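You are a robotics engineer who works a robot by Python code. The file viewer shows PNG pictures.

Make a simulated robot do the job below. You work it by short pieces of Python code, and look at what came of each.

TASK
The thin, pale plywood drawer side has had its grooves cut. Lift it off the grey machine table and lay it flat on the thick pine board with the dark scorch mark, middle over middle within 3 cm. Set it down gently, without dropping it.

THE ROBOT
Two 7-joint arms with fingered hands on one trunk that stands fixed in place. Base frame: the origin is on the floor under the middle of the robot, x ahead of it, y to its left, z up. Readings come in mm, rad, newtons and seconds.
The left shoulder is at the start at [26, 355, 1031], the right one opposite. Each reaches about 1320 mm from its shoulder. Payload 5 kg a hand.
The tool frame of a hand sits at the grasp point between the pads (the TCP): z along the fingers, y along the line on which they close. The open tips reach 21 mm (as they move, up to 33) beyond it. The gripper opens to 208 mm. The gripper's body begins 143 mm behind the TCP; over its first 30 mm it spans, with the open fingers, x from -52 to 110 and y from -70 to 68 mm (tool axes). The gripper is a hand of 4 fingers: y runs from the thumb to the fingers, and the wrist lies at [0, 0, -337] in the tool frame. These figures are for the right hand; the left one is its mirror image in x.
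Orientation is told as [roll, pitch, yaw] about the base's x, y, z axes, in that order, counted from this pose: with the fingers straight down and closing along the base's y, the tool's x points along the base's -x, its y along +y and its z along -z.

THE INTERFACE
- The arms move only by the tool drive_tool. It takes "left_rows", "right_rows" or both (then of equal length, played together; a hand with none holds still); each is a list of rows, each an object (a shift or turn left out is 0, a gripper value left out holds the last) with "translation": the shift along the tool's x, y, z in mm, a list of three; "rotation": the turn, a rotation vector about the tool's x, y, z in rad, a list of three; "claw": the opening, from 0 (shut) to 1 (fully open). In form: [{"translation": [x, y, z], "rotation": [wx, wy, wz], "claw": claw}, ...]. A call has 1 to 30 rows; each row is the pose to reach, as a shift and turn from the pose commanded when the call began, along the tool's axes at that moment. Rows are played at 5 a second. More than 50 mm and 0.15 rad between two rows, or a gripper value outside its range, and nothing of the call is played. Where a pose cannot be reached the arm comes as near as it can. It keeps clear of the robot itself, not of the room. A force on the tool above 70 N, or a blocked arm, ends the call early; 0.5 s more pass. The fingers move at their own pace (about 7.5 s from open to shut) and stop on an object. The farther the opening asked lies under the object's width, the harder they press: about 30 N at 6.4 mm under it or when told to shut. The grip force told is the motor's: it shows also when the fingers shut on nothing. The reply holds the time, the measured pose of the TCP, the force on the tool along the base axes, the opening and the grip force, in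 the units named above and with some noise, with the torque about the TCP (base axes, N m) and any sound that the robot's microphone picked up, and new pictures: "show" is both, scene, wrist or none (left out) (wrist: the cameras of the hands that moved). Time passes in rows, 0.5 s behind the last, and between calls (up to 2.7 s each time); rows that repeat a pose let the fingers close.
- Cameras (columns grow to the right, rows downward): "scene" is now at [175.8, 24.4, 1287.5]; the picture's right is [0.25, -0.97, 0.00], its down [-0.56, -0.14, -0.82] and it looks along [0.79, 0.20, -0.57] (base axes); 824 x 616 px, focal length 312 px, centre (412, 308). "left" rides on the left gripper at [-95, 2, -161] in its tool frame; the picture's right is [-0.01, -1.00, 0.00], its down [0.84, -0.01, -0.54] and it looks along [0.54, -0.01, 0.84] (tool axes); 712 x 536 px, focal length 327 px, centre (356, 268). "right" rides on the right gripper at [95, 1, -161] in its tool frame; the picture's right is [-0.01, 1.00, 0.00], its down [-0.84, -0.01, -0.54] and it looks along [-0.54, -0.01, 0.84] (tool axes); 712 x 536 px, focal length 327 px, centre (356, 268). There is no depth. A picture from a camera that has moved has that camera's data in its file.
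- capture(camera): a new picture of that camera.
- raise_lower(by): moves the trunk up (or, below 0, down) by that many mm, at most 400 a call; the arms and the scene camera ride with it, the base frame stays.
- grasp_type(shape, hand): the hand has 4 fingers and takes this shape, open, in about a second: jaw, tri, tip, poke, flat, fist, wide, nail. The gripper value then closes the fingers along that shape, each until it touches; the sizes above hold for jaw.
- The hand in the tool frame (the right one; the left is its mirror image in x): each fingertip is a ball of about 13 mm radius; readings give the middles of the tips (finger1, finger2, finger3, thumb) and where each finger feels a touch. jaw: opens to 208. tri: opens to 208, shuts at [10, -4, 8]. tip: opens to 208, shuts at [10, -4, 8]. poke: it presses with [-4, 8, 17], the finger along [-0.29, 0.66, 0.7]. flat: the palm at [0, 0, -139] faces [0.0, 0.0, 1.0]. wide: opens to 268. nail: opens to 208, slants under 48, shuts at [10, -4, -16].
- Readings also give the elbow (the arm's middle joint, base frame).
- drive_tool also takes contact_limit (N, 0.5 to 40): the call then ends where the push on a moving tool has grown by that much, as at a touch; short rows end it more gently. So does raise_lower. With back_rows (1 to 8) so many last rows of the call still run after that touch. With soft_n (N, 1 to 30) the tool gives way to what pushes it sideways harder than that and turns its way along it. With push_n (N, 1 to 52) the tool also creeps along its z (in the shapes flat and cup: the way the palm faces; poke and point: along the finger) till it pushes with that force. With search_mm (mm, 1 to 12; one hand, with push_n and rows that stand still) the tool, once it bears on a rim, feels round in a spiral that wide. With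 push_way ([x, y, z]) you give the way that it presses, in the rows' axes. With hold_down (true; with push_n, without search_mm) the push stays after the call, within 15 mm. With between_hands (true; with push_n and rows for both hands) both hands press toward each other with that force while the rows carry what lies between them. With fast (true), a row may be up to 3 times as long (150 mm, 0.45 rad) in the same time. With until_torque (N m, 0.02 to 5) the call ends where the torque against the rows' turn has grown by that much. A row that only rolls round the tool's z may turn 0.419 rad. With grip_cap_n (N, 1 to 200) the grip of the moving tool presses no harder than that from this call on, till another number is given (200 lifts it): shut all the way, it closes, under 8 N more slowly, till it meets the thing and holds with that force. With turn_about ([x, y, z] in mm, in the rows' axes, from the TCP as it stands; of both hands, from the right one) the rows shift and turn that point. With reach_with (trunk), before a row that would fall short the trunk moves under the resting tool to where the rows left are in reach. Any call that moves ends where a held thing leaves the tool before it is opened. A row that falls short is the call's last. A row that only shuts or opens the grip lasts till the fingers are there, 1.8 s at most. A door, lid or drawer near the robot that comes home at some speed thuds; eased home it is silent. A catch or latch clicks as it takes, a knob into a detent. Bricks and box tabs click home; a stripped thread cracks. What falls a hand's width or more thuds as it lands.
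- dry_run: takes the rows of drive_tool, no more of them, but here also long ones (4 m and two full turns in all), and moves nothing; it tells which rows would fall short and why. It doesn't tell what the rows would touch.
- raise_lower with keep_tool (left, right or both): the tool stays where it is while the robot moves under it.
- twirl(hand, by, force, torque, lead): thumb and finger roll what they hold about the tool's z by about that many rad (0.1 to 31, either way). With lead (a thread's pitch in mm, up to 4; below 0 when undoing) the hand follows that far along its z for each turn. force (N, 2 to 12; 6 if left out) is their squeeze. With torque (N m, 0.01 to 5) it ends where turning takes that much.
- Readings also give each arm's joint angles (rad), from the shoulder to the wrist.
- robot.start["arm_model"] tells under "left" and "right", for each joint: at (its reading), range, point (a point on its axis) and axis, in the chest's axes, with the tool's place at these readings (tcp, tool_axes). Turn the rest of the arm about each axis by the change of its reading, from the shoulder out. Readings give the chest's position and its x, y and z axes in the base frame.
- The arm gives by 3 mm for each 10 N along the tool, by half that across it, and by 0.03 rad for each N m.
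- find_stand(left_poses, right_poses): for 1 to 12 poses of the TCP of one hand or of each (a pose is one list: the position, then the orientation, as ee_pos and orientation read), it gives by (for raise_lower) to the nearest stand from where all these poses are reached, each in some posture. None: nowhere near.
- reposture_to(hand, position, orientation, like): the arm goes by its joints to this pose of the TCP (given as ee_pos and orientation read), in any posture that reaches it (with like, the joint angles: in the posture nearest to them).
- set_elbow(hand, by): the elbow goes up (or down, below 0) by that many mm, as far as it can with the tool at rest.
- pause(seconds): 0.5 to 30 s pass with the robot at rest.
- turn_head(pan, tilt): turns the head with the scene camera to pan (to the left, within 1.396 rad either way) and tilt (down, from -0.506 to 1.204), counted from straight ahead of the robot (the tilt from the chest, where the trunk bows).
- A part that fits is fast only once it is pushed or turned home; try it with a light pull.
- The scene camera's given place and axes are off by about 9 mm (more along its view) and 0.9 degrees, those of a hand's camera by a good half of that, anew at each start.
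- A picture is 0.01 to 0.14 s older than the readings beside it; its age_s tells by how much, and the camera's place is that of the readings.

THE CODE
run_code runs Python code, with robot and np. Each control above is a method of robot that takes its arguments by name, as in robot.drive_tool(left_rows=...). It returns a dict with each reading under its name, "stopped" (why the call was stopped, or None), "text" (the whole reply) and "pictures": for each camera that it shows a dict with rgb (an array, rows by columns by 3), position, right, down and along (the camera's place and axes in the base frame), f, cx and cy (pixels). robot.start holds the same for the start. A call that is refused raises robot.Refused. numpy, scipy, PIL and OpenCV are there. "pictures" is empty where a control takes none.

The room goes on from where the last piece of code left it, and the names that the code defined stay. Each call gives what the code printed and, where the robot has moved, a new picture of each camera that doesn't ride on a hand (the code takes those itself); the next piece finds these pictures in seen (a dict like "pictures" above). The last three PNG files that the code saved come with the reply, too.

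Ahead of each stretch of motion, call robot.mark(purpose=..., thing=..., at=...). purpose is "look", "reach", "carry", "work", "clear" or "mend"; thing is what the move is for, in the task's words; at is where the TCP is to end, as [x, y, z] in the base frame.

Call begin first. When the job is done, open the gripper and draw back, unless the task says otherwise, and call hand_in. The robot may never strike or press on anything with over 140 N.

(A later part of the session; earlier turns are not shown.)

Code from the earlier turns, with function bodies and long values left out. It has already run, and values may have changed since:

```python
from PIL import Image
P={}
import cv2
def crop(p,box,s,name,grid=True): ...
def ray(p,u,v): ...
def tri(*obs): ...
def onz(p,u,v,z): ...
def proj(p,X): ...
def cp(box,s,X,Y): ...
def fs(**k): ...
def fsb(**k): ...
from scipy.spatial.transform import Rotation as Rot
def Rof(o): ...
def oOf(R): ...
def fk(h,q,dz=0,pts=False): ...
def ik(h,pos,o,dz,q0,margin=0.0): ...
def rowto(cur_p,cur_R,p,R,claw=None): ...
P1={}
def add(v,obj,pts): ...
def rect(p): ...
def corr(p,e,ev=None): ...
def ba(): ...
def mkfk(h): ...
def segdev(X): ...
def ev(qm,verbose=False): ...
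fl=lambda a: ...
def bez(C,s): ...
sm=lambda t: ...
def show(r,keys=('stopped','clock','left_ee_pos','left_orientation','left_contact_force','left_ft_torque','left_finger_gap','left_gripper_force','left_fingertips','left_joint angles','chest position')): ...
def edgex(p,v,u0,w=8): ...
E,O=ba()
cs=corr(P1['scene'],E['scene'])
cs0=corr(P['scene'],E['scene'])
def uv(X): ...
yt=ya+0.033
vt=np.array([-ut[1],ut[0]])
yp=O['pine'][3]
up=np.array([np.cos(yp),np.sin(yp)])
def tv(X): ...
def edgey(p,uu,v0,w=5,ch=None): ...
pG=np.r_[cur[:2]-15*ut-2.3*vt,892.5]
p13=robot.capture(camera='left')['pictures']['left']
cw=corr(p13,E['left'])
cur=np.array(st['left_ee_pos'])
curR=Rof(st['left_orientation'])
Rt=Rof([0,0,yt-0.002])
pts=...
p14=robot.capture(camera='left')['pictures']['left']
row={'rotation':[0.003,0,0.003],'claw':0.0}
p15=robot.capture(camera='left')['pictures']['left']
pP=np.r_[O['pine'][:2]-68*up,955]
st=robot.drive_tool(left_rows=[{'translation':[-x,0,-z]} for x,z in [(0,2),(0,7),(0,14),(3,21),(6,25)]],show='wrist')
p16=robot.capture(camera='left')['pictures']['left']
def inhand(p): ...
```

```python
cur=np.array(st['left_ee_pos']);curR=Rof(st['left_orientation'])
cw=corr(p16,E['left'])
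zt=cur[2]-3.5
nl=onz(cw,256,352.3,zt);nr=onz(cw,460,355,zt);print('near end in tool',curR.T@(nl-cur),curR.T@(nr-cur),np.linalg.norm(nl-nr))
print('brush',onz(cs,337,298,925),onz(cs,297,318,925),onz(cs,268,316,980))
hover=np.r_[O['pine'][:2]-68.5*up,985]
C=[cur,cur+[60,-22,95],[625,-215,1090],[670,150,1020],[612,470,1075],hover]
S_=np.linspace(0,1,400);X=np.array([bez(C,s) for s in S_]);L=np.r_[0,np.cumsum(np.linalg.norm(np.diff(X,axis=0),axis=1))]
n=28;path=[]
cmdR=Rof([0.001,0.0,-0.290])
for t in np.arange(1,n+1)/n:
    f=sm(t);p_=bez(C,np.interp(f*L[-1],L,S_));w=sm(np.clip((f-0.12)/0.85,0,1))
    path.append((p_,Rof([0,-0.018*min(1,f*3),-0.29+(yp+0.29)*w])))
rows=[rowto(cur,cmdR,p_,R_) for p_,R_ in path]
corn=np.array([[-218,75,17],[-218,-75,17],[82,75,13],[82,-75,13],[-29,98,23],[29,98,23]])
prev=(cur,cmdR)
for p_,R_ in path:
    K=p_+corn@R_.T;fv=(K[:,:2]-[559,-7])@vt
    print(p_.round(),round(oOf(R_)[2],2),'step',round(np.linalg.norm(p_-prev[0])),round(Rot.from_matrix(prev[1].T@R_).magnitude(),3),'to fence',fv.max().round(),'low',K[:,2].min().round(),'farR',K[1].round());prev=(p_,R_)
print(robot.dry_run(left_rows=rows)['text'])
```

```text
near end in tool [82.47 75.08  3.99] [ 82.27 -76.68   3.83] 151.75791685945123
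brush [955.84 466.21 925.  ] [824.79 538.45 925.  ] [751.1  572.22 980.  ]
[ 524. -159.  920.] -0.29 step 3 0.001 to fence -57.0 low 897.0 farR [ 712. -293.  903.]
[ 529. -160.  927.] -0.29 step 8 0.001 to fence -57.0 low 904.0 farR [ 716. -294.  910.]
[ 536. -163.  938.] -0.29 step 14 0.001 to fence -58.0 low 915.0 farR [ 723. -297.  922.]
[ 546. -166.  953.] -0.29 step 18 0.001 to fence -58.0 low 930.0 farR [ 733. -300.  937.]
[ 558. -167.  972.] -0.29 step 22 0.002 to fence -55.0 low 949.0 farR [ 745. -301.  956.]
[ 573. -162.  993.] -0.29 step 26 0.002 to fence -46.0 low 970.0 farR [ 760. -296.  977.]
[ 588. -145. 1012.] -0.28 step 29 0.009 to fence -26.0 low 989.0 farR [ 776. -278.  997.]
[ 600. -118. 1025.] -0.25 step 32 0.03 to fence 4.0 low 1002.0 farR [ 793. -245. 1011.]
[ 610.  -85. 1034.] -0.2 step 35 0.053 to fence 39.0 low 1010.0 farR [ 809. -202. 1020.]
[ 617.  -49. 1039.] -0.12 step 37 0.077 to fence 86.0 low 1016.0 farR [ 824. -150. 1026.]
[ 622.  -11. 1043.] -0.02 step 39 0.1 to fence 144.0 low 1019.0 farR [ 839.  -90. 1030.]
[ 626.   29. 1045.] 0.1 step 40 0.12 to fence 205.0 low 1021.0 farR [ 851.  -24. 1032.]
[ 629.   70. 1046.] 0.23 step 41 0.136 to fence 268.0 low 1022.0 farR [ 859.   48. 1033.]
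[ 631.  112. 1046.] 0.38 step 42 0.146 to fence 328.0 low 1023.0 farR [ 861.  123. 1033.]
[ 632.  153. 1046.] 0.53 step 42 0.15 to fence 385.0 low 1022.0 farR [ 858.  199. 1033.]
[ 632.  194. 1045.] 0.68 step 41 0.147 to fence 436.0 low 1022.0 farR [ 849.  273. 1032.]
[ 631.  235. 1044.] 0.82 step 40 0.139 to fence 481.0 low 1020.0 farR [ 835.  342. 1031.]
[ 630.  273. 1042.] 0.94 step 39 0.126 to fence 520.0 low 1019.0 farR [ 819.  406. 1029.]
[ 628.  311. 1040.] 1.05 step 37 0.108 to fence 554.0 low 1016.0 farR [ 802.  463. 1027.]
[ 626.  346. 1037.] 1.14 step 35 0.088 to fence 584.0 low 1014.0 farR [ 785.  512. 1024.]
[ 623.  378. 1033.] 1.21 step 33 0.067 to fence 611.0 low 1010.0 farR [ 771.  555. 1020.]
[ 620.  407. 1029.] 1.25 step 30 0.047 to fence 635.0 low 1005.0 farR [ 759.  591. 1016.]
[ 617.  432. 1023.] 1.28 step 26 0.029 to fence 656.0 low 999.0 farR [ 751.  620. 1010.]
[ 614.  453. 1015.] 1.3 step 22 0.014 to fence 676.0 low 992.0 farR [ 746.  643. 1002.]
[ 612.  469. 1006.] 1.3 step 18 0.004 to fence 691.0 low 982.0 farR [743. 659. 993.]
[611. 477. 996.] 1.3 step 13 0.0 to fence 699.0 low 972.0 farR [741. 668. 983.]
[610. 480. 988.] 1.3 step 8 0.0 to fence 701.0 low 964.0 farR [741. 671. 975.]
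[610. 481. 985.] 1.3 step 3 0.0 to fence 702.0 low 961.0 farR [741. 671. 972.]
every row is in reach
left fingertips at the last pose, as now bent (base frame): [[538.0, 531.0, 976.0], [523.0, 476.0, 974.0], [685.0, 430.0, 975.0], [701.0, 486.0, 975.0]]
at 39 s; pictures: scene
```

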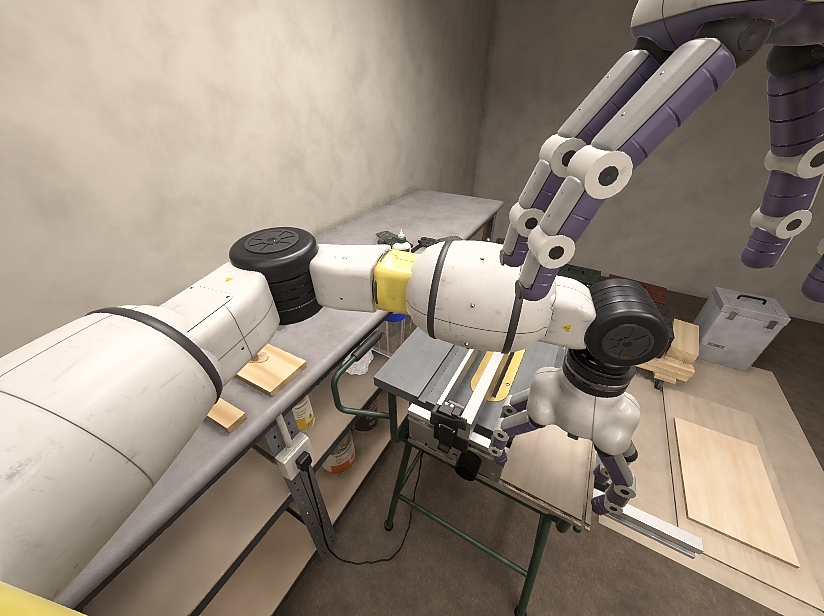

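```python
crop(P['scene'],(235,215,335,270),8,'a.png');crop(P1['scene'],(255,272,355,327),8,'b.png')
X,e=tri((cs0,245.5,250),(cs,269,314));print(X,e)
vp=np.array([-up[1],up[0]])
def pv(X): return np.array([(X[:2]-O['pine'][:2])@up,(X[:2]-O['pine'][:2])@vp,X[2]])
print(pv(X))
print('cloth corner',pv(onz(cs,254,324.5,926)))
```

```text
[769.94 583.17 971.98] [np.float64(0.7190892805093592), np.float64(0.7190892805095136)]
[  72.81 -126.67  971.98]
cloth corner [ 131.18 -106.31  926.  ]
at 39 s; pictures: a.png, b.png
```

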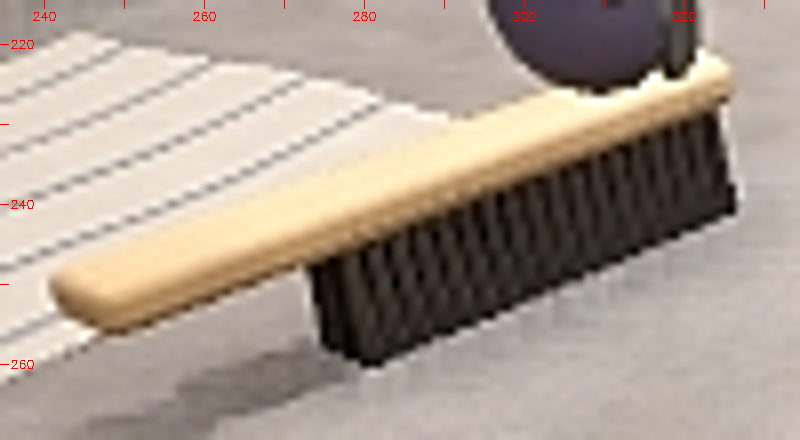

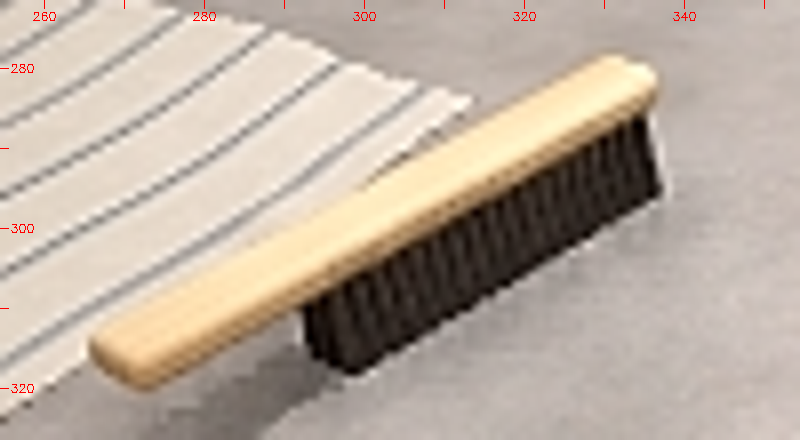

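```python
n=30;path=[]
for t in np.arange(1,n+1)/n:
    f=sm(t);p_=bez(C,np.interp(f*L[-1],L,S_));w=sm(np.clip((f-0.12)/0.85,0,1))
    path.append((p_,Rof([0,-0.018*min(1,f*3),-0.29+(yp+0.29)*w])))
rows=[rowto(cur,cmdR,p_,R_) for p_,R_ in path]
robot.mark(purpose="carry",thing="plywood drawer side",at=fl(pP))
st=robot.drive_tool(left_rows=rows,show='wrist');show(st)
p17=robot.capture(camera='left')['pictures']['left'];Image.fromarray(p17['rgb']).save('left17.png');inhand(p17)
```

```text
clock: 45.4
left_ee_pos: [612.0, 483.1, 983.8]
left_orientation: [-0.006, -0.013, 1.3]
left_contact_force: [0.2, 1.2, -1.8]
left_ft_torque: [-0.2, 0.09, -0.03]
left_finger_gap: 142.2
left_gripper_force: 30.4
left_shape: jaw
left_fingertips: [[-28.8, 84.0, 8.5], [29.1, 84.1, 8.6], [28.2, -85.1, 8.5], [-28.8, -84.7, 8.8]]
left_touch: [[-28.7, 74.0, 7.8], [30.1, 75.3, 8.7], [29.4, -74.5, 8.3], [-29.3, -75.9, 8.9]]
left_joint angles: [1.735, 1.129, -1.587, 1.96, -1.468, 1.672, 0.565]
left_elbow: [267.9, 799.0, 1272.1]
left joints allow a turn about the tool's z of: [3.491, -2.443]
chest position: [0.4, -0.4, 1230.6]
stopped None
[[186.53 201.44 218.17 238.56 251.49]
 [549.69 529.62 510.08 482.25 466.53]
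 [363.16 328.19 291.91 243.69 215.05]] [np.float64(352.42), np.float64(354.31)]
at 45 s; pictures: scene, left17.png
```

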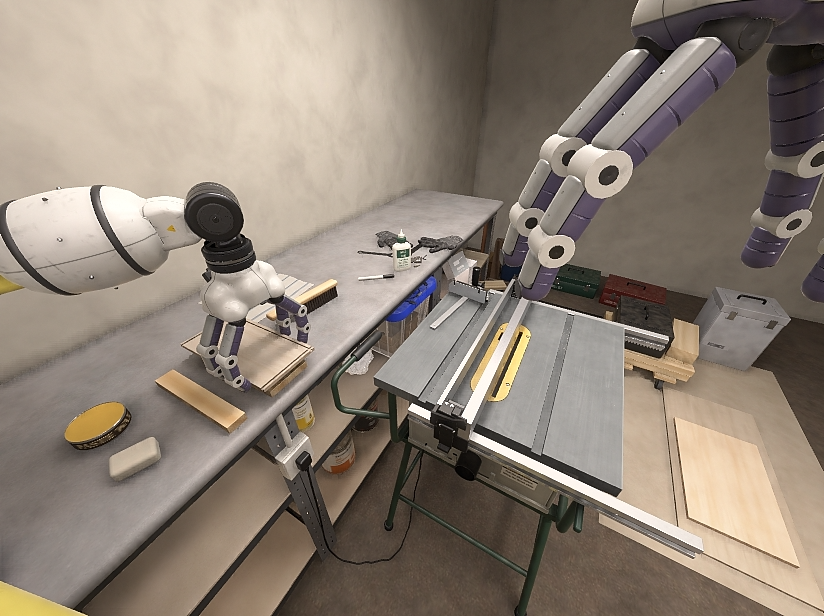

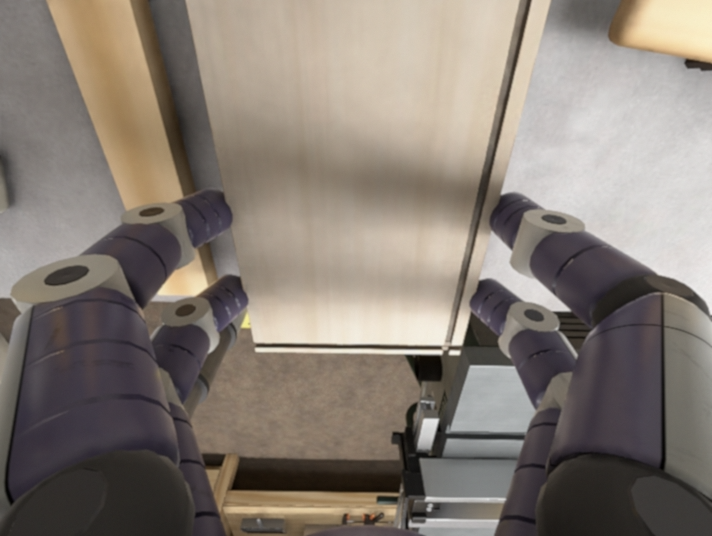

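```python
cur=np.array(st['left_ee_pos']);curR=Rof(st['left_orientation'])
cw=corr(p17,E['left'])
print('strip left edge seen',pv(onz(cw,edgex(p17,20,63),20.5,942)),pv(onz(cw,edgex(p17,180,115),180.5,942)),'model',[pv(x) for x in rect(O['strip'])])
K=cur+np.array([[82.3,74.2,3],[82.3,-75.8,3],[-217.7,-75.8,7],[-217.7,74.2,7]])@curR.T
print('ply corners',[pv(x) for x in K],pv(K.mean(0)))
s=robot.capture(camera='scene')['pictures']['scene'];cs2=corr(s,E['scene'])
box=(160,295,335,415);sc=7
crop(s,box,sc,'a.png',grid=False);a=np.array(Image.open('a.png'))
for X,col in [(K,(255,0,0)),(rect(O['pine']),(0,160,0))]:
    for x in X:
        q_=(proj(cs2,x)-box[:2])*sc;cv2.circle(a,(int(q_[0]),int(q_[1])),5,col,1)
Image.fromarray(a).save('a.png')
```

```text
strip left edge seen [ 47.33 155.55 942.  ] [-36.02 156.71 942.  ] model [array([-127.55,  160.16,  942.77]), array([-127.52,  118.14,  942.77]), array([132.77, 118.33, 942.77]), array([132.74, 160.35, 942.77])]
ply corners [array([-147.93,   73.12,  979.29]), array([-148.08,  -76.87,  980.19]), array([151.95, -77.17, 980.09]), array([152.1 ,  72.83, 979.19])] [  2.01  -2.02 979.69]
at 45 s; pictures: a.png
```

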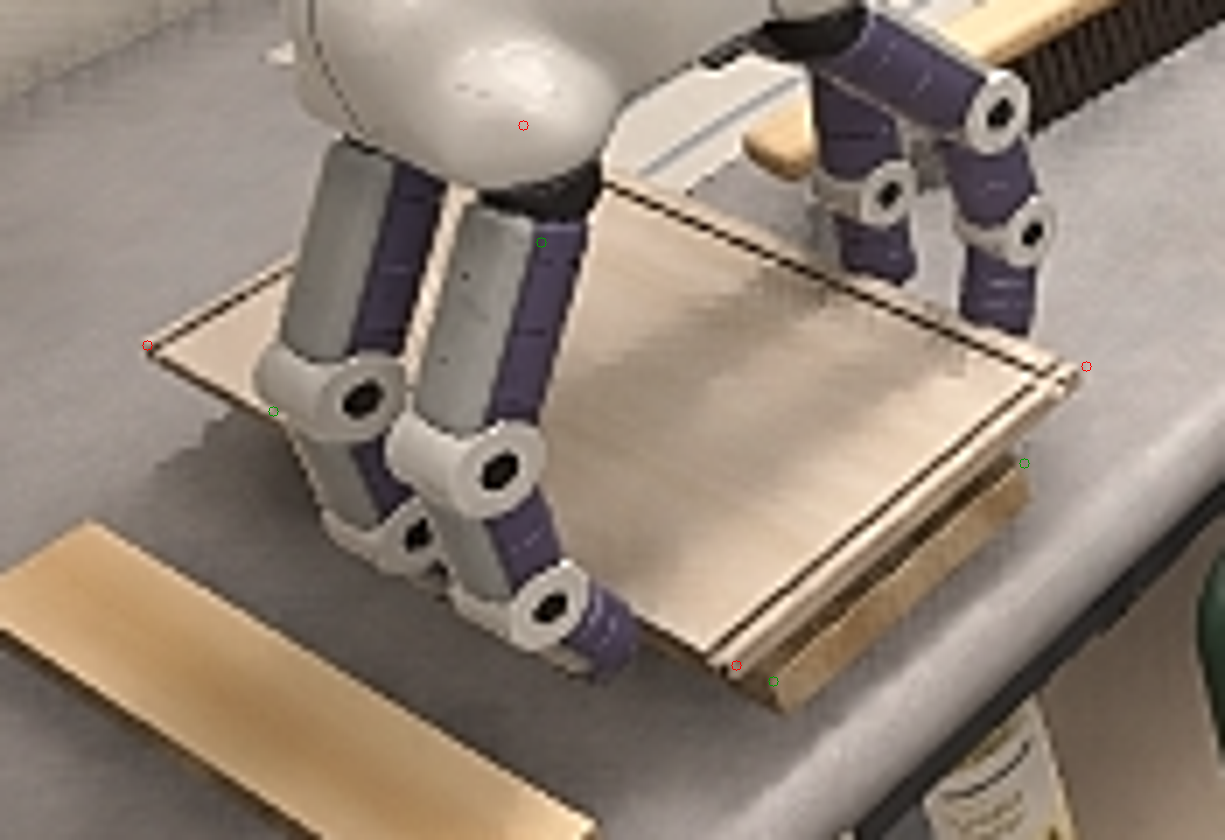

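```python
Rp_=Rof([-0.002,-0.013,1.3])
xy=cur[:2]-1.0*up
rows=[rowto(cur,curR,np.r_[xy,z],Rp_) for z in [979,974,969,964,960.5,958,956.5,955,953.8,952.6,951.4,950.2,949,947.5]]
st=robot.drive_tool(left_rows=rows,contact_limit=3,show='wrist');show(st)
p18=robot.capture(camera='left')['pictures']['left'];Image.fromarray(p18['rgb']).save('left18.png');inhand(p18)
```

```text
clock: 48.1
left_ee_pos: [611.0, 478.6, 955.5]
left_orientation: [0.001, -0.015, 1.302]
left_contact_force: [-0.7, 0.1, -1.5]
left_ft_torque: [-0.17, 0.0, 0.03]
left_finger_gap: 142.2
left_gripper_force: 30.3
left_shape: jaw
left_fingertips: [[-28.8, 84.0, 8.5], [29.1, 84.1, 8.6], [28.2, -85.1, 8.5], [-28.8, -84.7, 8.8]]
left_touch: [[-29.5, 74.2, 8.3], [30.4, 75.0, 7.9], [29.4, -75.0, 8.0], [-29.8, -76.0, 8.4]]
left_joint angles: [1.695, 1.129, -1.599, 1.97, -1.501, 1.637, 0.572]
left_elbow: [269.2, 797.4, 1261.2]
left joints allow a turn about the tool's z of: [3.491, -2.443]
chest position: [0.4, -0.5, 1230.5]
stopped in row 11 (left hand): the force on the tool changed by as much as was asked; the commanded pose now lies on the row's line, as far along as the tool got
stopped stopped in row 11 (left hand): the force on the tool changed by as much as was asked; the commanded pose now lies on the row's line, as far along as the tool got
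[[186.55 201.48 217.75 237.41 250.87]
 [549.49 529.71 509.38 483.63 466.  ]
 [362.93 328.24 291.63 246.22 215.13]] [np.float64(352.38), np.float64(354.29)]
at 48 s; pictures: scene, left18.png
```

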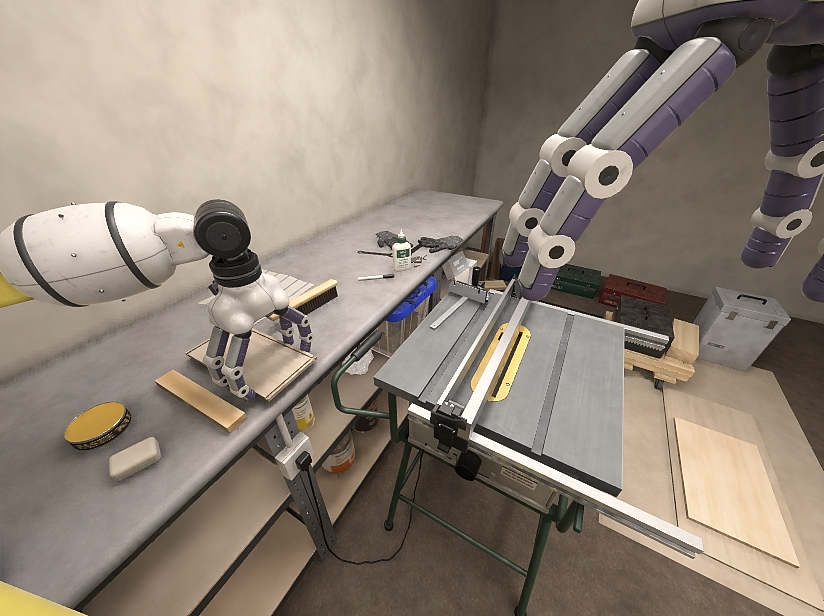

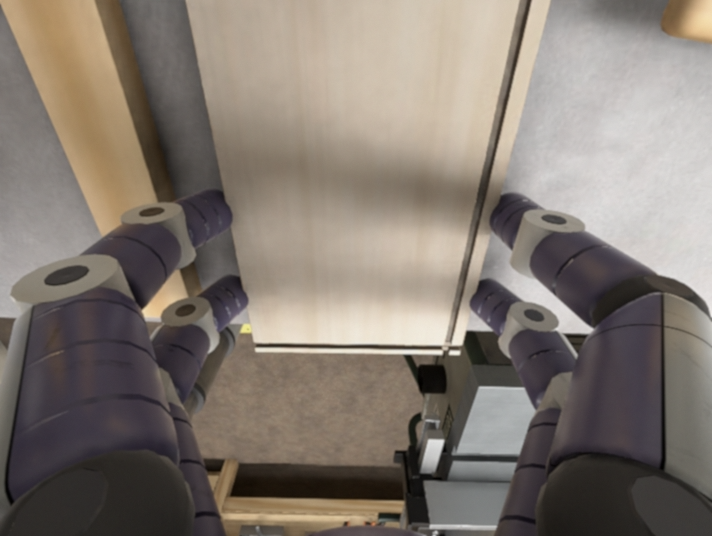

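```python
row={'translation':[0,0,1.4],'rotation':[0,0.002,0]}
st=robot.drive_tool(left_rows=[{'translation':[0,0,0.7],'rotation':[0,0.001,0]},row],show='wrist');show(st)
inhand(robot.capture(camera='left')['pictures']['left'])
```

```text
clock: 48.6
left_ee_pos: [611.1, 478.6, 955.4]
left_orientation: [-0.001, -0.015, 1.302]
left_contact_force: [-0.8, 0.1, -1.0]
left_ft_torque: [-0.18, -0.06, 0.03]
left_finger_gap: 142.2
left_gripper_force: 29.9
left_shape: jaw
left_fingertips: [[-28.8, 84.0, 8.5], [29.1, 84.1, 8.6], [28.2, -85.1, 8.5], [-28.8, -84.7, 8.8]]
left_touch: [[-29.3, 74.2, 7.5], [29.6, 75.0, 9.0], [29.3, -74.4, 8.6], [-29.9, -76.2, 9.0]]
left_joint angles: [1.695, 1.129, -1.599, 1.97, -1.503, 1.637, 0.572]
left_elbow: [269.2, 797.4, 1261.2]
left joints allow a turn about the tool's z of: [3.491, -2.443]
chest position: [0.4, -0.5, 1230.6]
stopped None
[[186.53 201.4  217.68 237.32 247.4 ]
 [549.56 529.75 509.3  483.68 466.11]
 [363.03 328.35 291.62 246.36 218.72]] [np.float64(352.39), np.float64(354.32)]
at 49 s; pictures: scene
```

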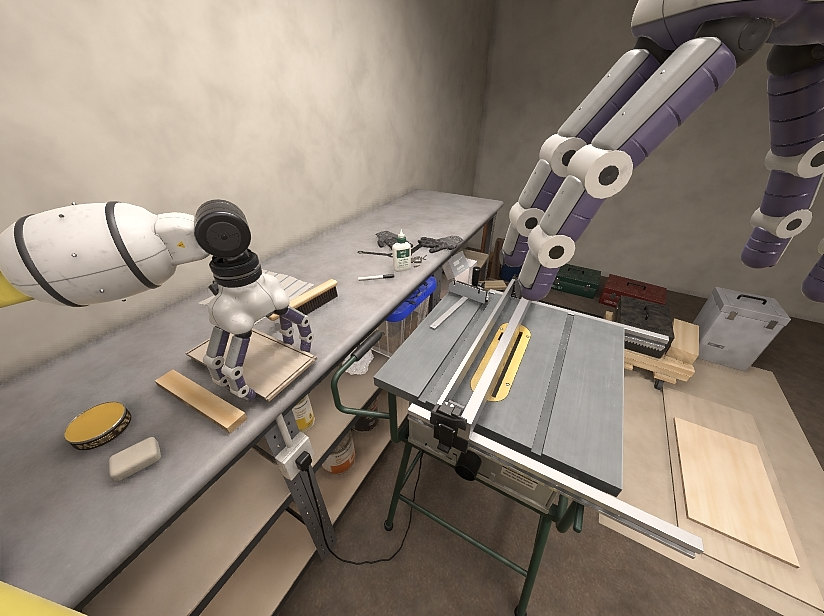

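```python
st=robot.drive_tool(left_rows=[{'translation':[0,0,0.5],'rotation':[0.002,0.005,0]},{'translation':[0,0,1.0],'rotation':[0.004,0.010,0]}],show='wrist');show(st)
inhand(robot.capture(camera='left')['pictures']['left'])
```

```text
clock: 49.3
left_ee_pos: [611.5, 480.5, 955.0]
left_orientation: [-0.001, -0.005, 1.302]
left_contact_force: [-1.8, -1.8, 4.5]
left_ft_torque: [0.01, -0.27, 0.01]
left_finger_gap: 142.1
left_gripper_force: 30.2
left_shape: jaw
left_fingertips: [[-28.8, 84.0, 8.5], [29.1, 84.1, 8.6], [28.2, -85.1, 8.5], [-28.8, -84.7, 8.8]]
left_touch: [[-28.9, 74.9, 8.4], [30.3, 75.0, 9.2], [28.9, -74.9, 7.4], [-30.4, -75.7, 8.7]]
left_joint angles: [1.691, 1.133, -1.595, 1.965, -1.497, 1.632, 0.565]
left_elbow: [268.5, 800.7, 1260.5]
left joints allow a turn about the tool's z of: [3.491, -2.443]
chest position: [0.2, -0.8, 1230.6]
stopped None
[[185.1  200.31 217.   237.26 252.03]
 [550.9  530.77 509.84 483.8  465.83]
 [365.79 330.46 292.84 246.55 213.81]] [np.float64(352.07), np.float64(354.27)]
at 49 s; pictures: scene
```

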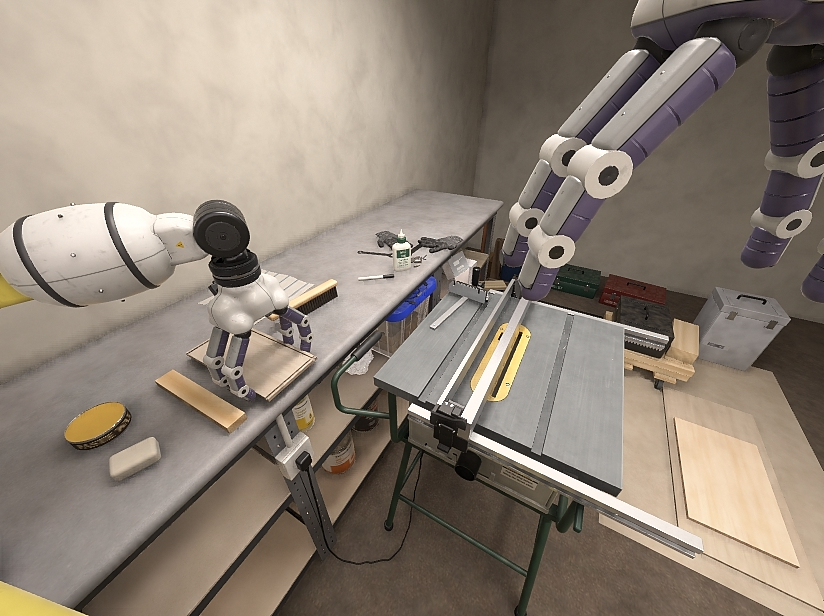

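```python
cur=np.array(st['left_ee_pos']);curR=Rof(st['left_orientation'])
away=np.r_[cur[:2]-50*up,1150]
robot.mark(purpose="clear",thing="plywood drawer side",at=fl(away))
st=robot.drive_tool(left_rows=[{'claw':157/208}]);show(st)
if st['left_finger_gap']>153 and not st['stopped'] and not st.get('left_touch'):
    cur=np.array(st['left_ee_pos']);curR=Rof(st['left_orientation'])
    n=11;C2=[cur,cur+[0,0,130],away];rows=[]
    for t in np.arange(1,n+1)/n:
        p_=bez(C2,sm(t));rows.append(rowto(cur,curR,p_,curR,min(1,(157+51*np.clip((t-0.18)/0.8,0,1))/208)))
    st=robot.drive_tool(left_rows=rows,show='wrist');show(st)
p19=robot.capture(camera='left')['pictures']['left'];Image.fromarray(p19['rgb']).save('left19.png')
```

```text
clock: 51.4
left_ee_pos: [610.5, 480.3, 954.0]
left_orientation: [0.001, -0.009, 1.303]
left_contact_force: [0.1, -0.5, -0.3]
left_mean force: [0.11, 0.23, -0.49]
left_ft_torque: [0.01, -0.02, 0.03]
left_finger_gap: 158.5
left_gripper_force: 0.1
left_shape: jaw
left_fingertips: [[-29.2, 92.6, 9.0], [28.8, 91.1, 8.7], [29.5, -92.3, 8.1], [-28.8, -91.7, 9.4]]
left_joint angles: [1.691, 1.131, -1.595, 1.965, -1.496, 1.635, 0.567]
left_elbow: [267.5, 800.9, 1262.2]
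left joints allow a turn about the tool's z of: [3.491, -2.443]
chest position: [0.4, -0.5, 1230.6]
stopped None
clock: 53.9
left_ee_pos: [597.8, 432.7, 1147.7]
left_orientation: [0.001, -0.009, 1.303]
left_contact_force: [-1.2, 0.7, -1.0]
left_ft_torque: [-0.01, -0.02, 0.02]
left_finger_gap: 207.5
left_gripper_force: 0.1
left_shape: jaw
left_fingertips: [[-29.5, 116.4, 8.3], [29.8, 117.3, 9.2], [29.0, -116.8, 7.8], [-29.3, -117.7, 9.3]]
left_joint angles: [1.895, 1.009, -1.457, 1.887, -1.281, 1.887, 0.665]
left_elbow: [305.1, 766.1, 1330.5]
left joints allow a turn about the tool's z of: [3.665, -2.443]
chest position: [0.5, -0.6, 1230.2]
stopped None
at 54 s; pictures: scene, left19.png
```

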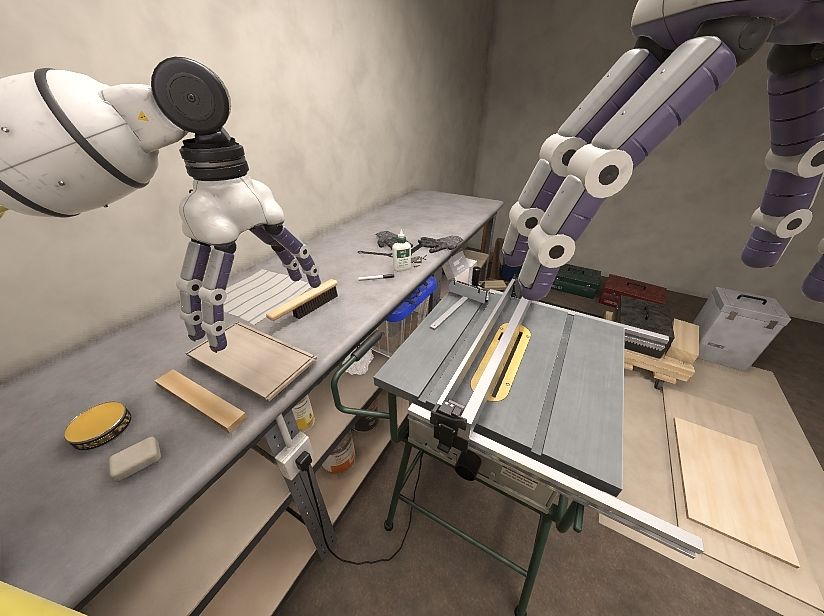

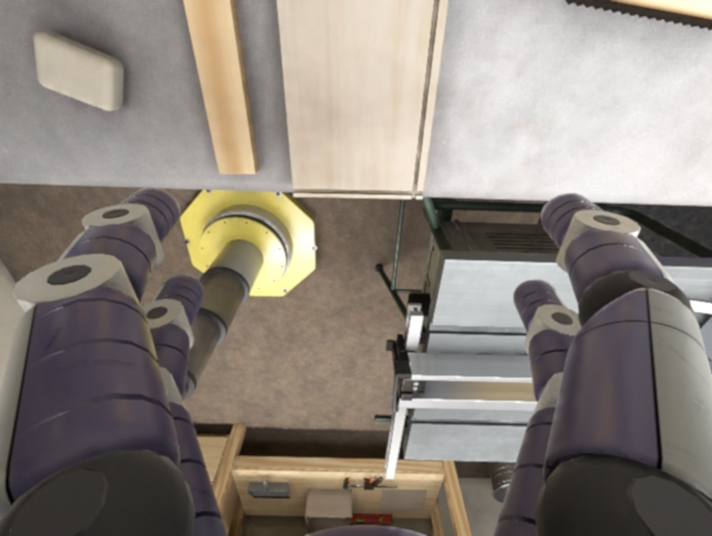

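```python
s=robot.capture(camera='scene')['pictures']['scene'];cs2=corr(s,E['scene'])
box=(145,305,335,440);sc=6
crop(s,box,sc,'a.png',grid=False);a=np.array(Image.open('a.png'))
ideal=rect([*O['pine'][:2],O['pine'][2]+8.3,O['pine'][3],300,150])
for x in ideal:
    q_=(proj(cs2,x)-box[:2])*sc;cv2.circle(a,(int(q_[0]),int(q_[1])),6,(255,0,0),2)
for x in rect(O['strip']):
    q_=(proj(cs2,x)-box[:2])*sc;cv2.circle(a,(int(q_[0]),int(q_[1])),6,(0,150,0),2)
Image.fromarray(a).save('a.png')
K=np.array([onz(cs2,*q_,O['pine'][2]+8.3) for q_ in [(269,399.5),(317,357),(238,323),(186,353)]]);print([pv(x) for x in K],pv(K.mean(0)))
```

```text
[array([-150.54,   74.3 ,  951.54]), array([-150.52,  -73.3 ,  951.54]), array([143.14, -70.69, 951.54]), array([149.87,  73.44, 951.54])] [ -2.01   0.94 951.54]
at 54 s; pictures: a.png
```

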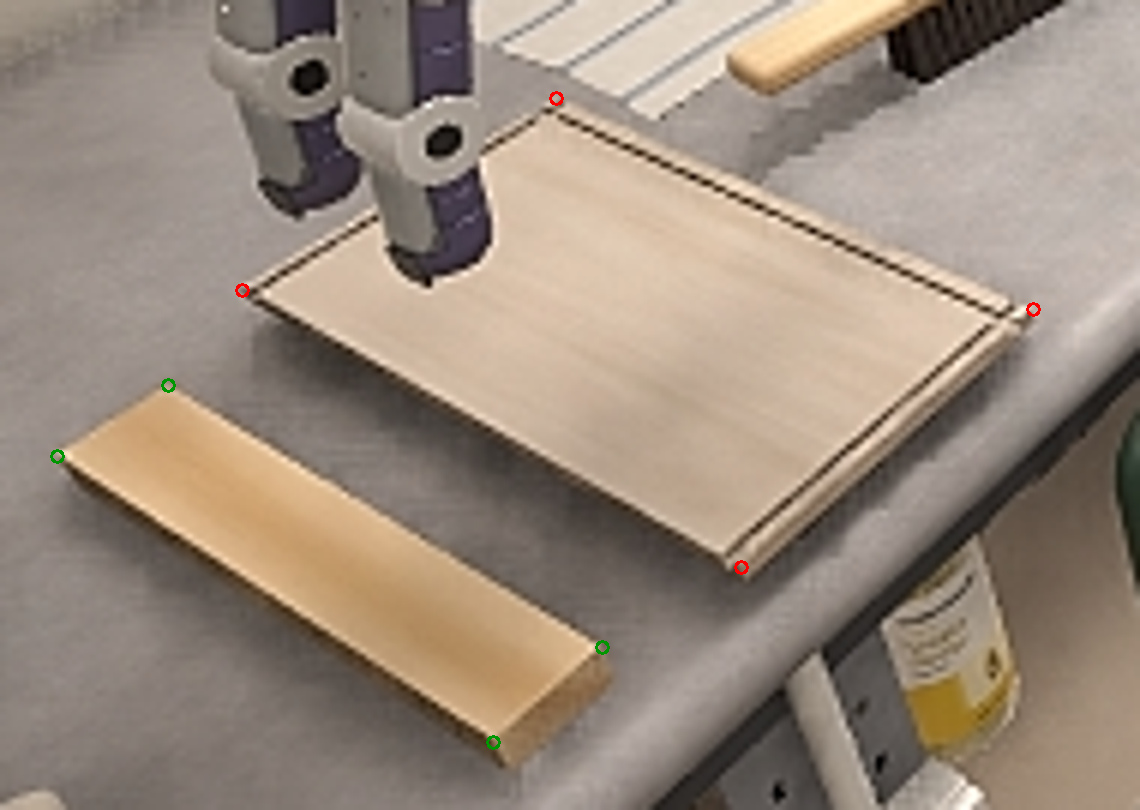

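Request:
hand_in()

```text
Handed in.
```

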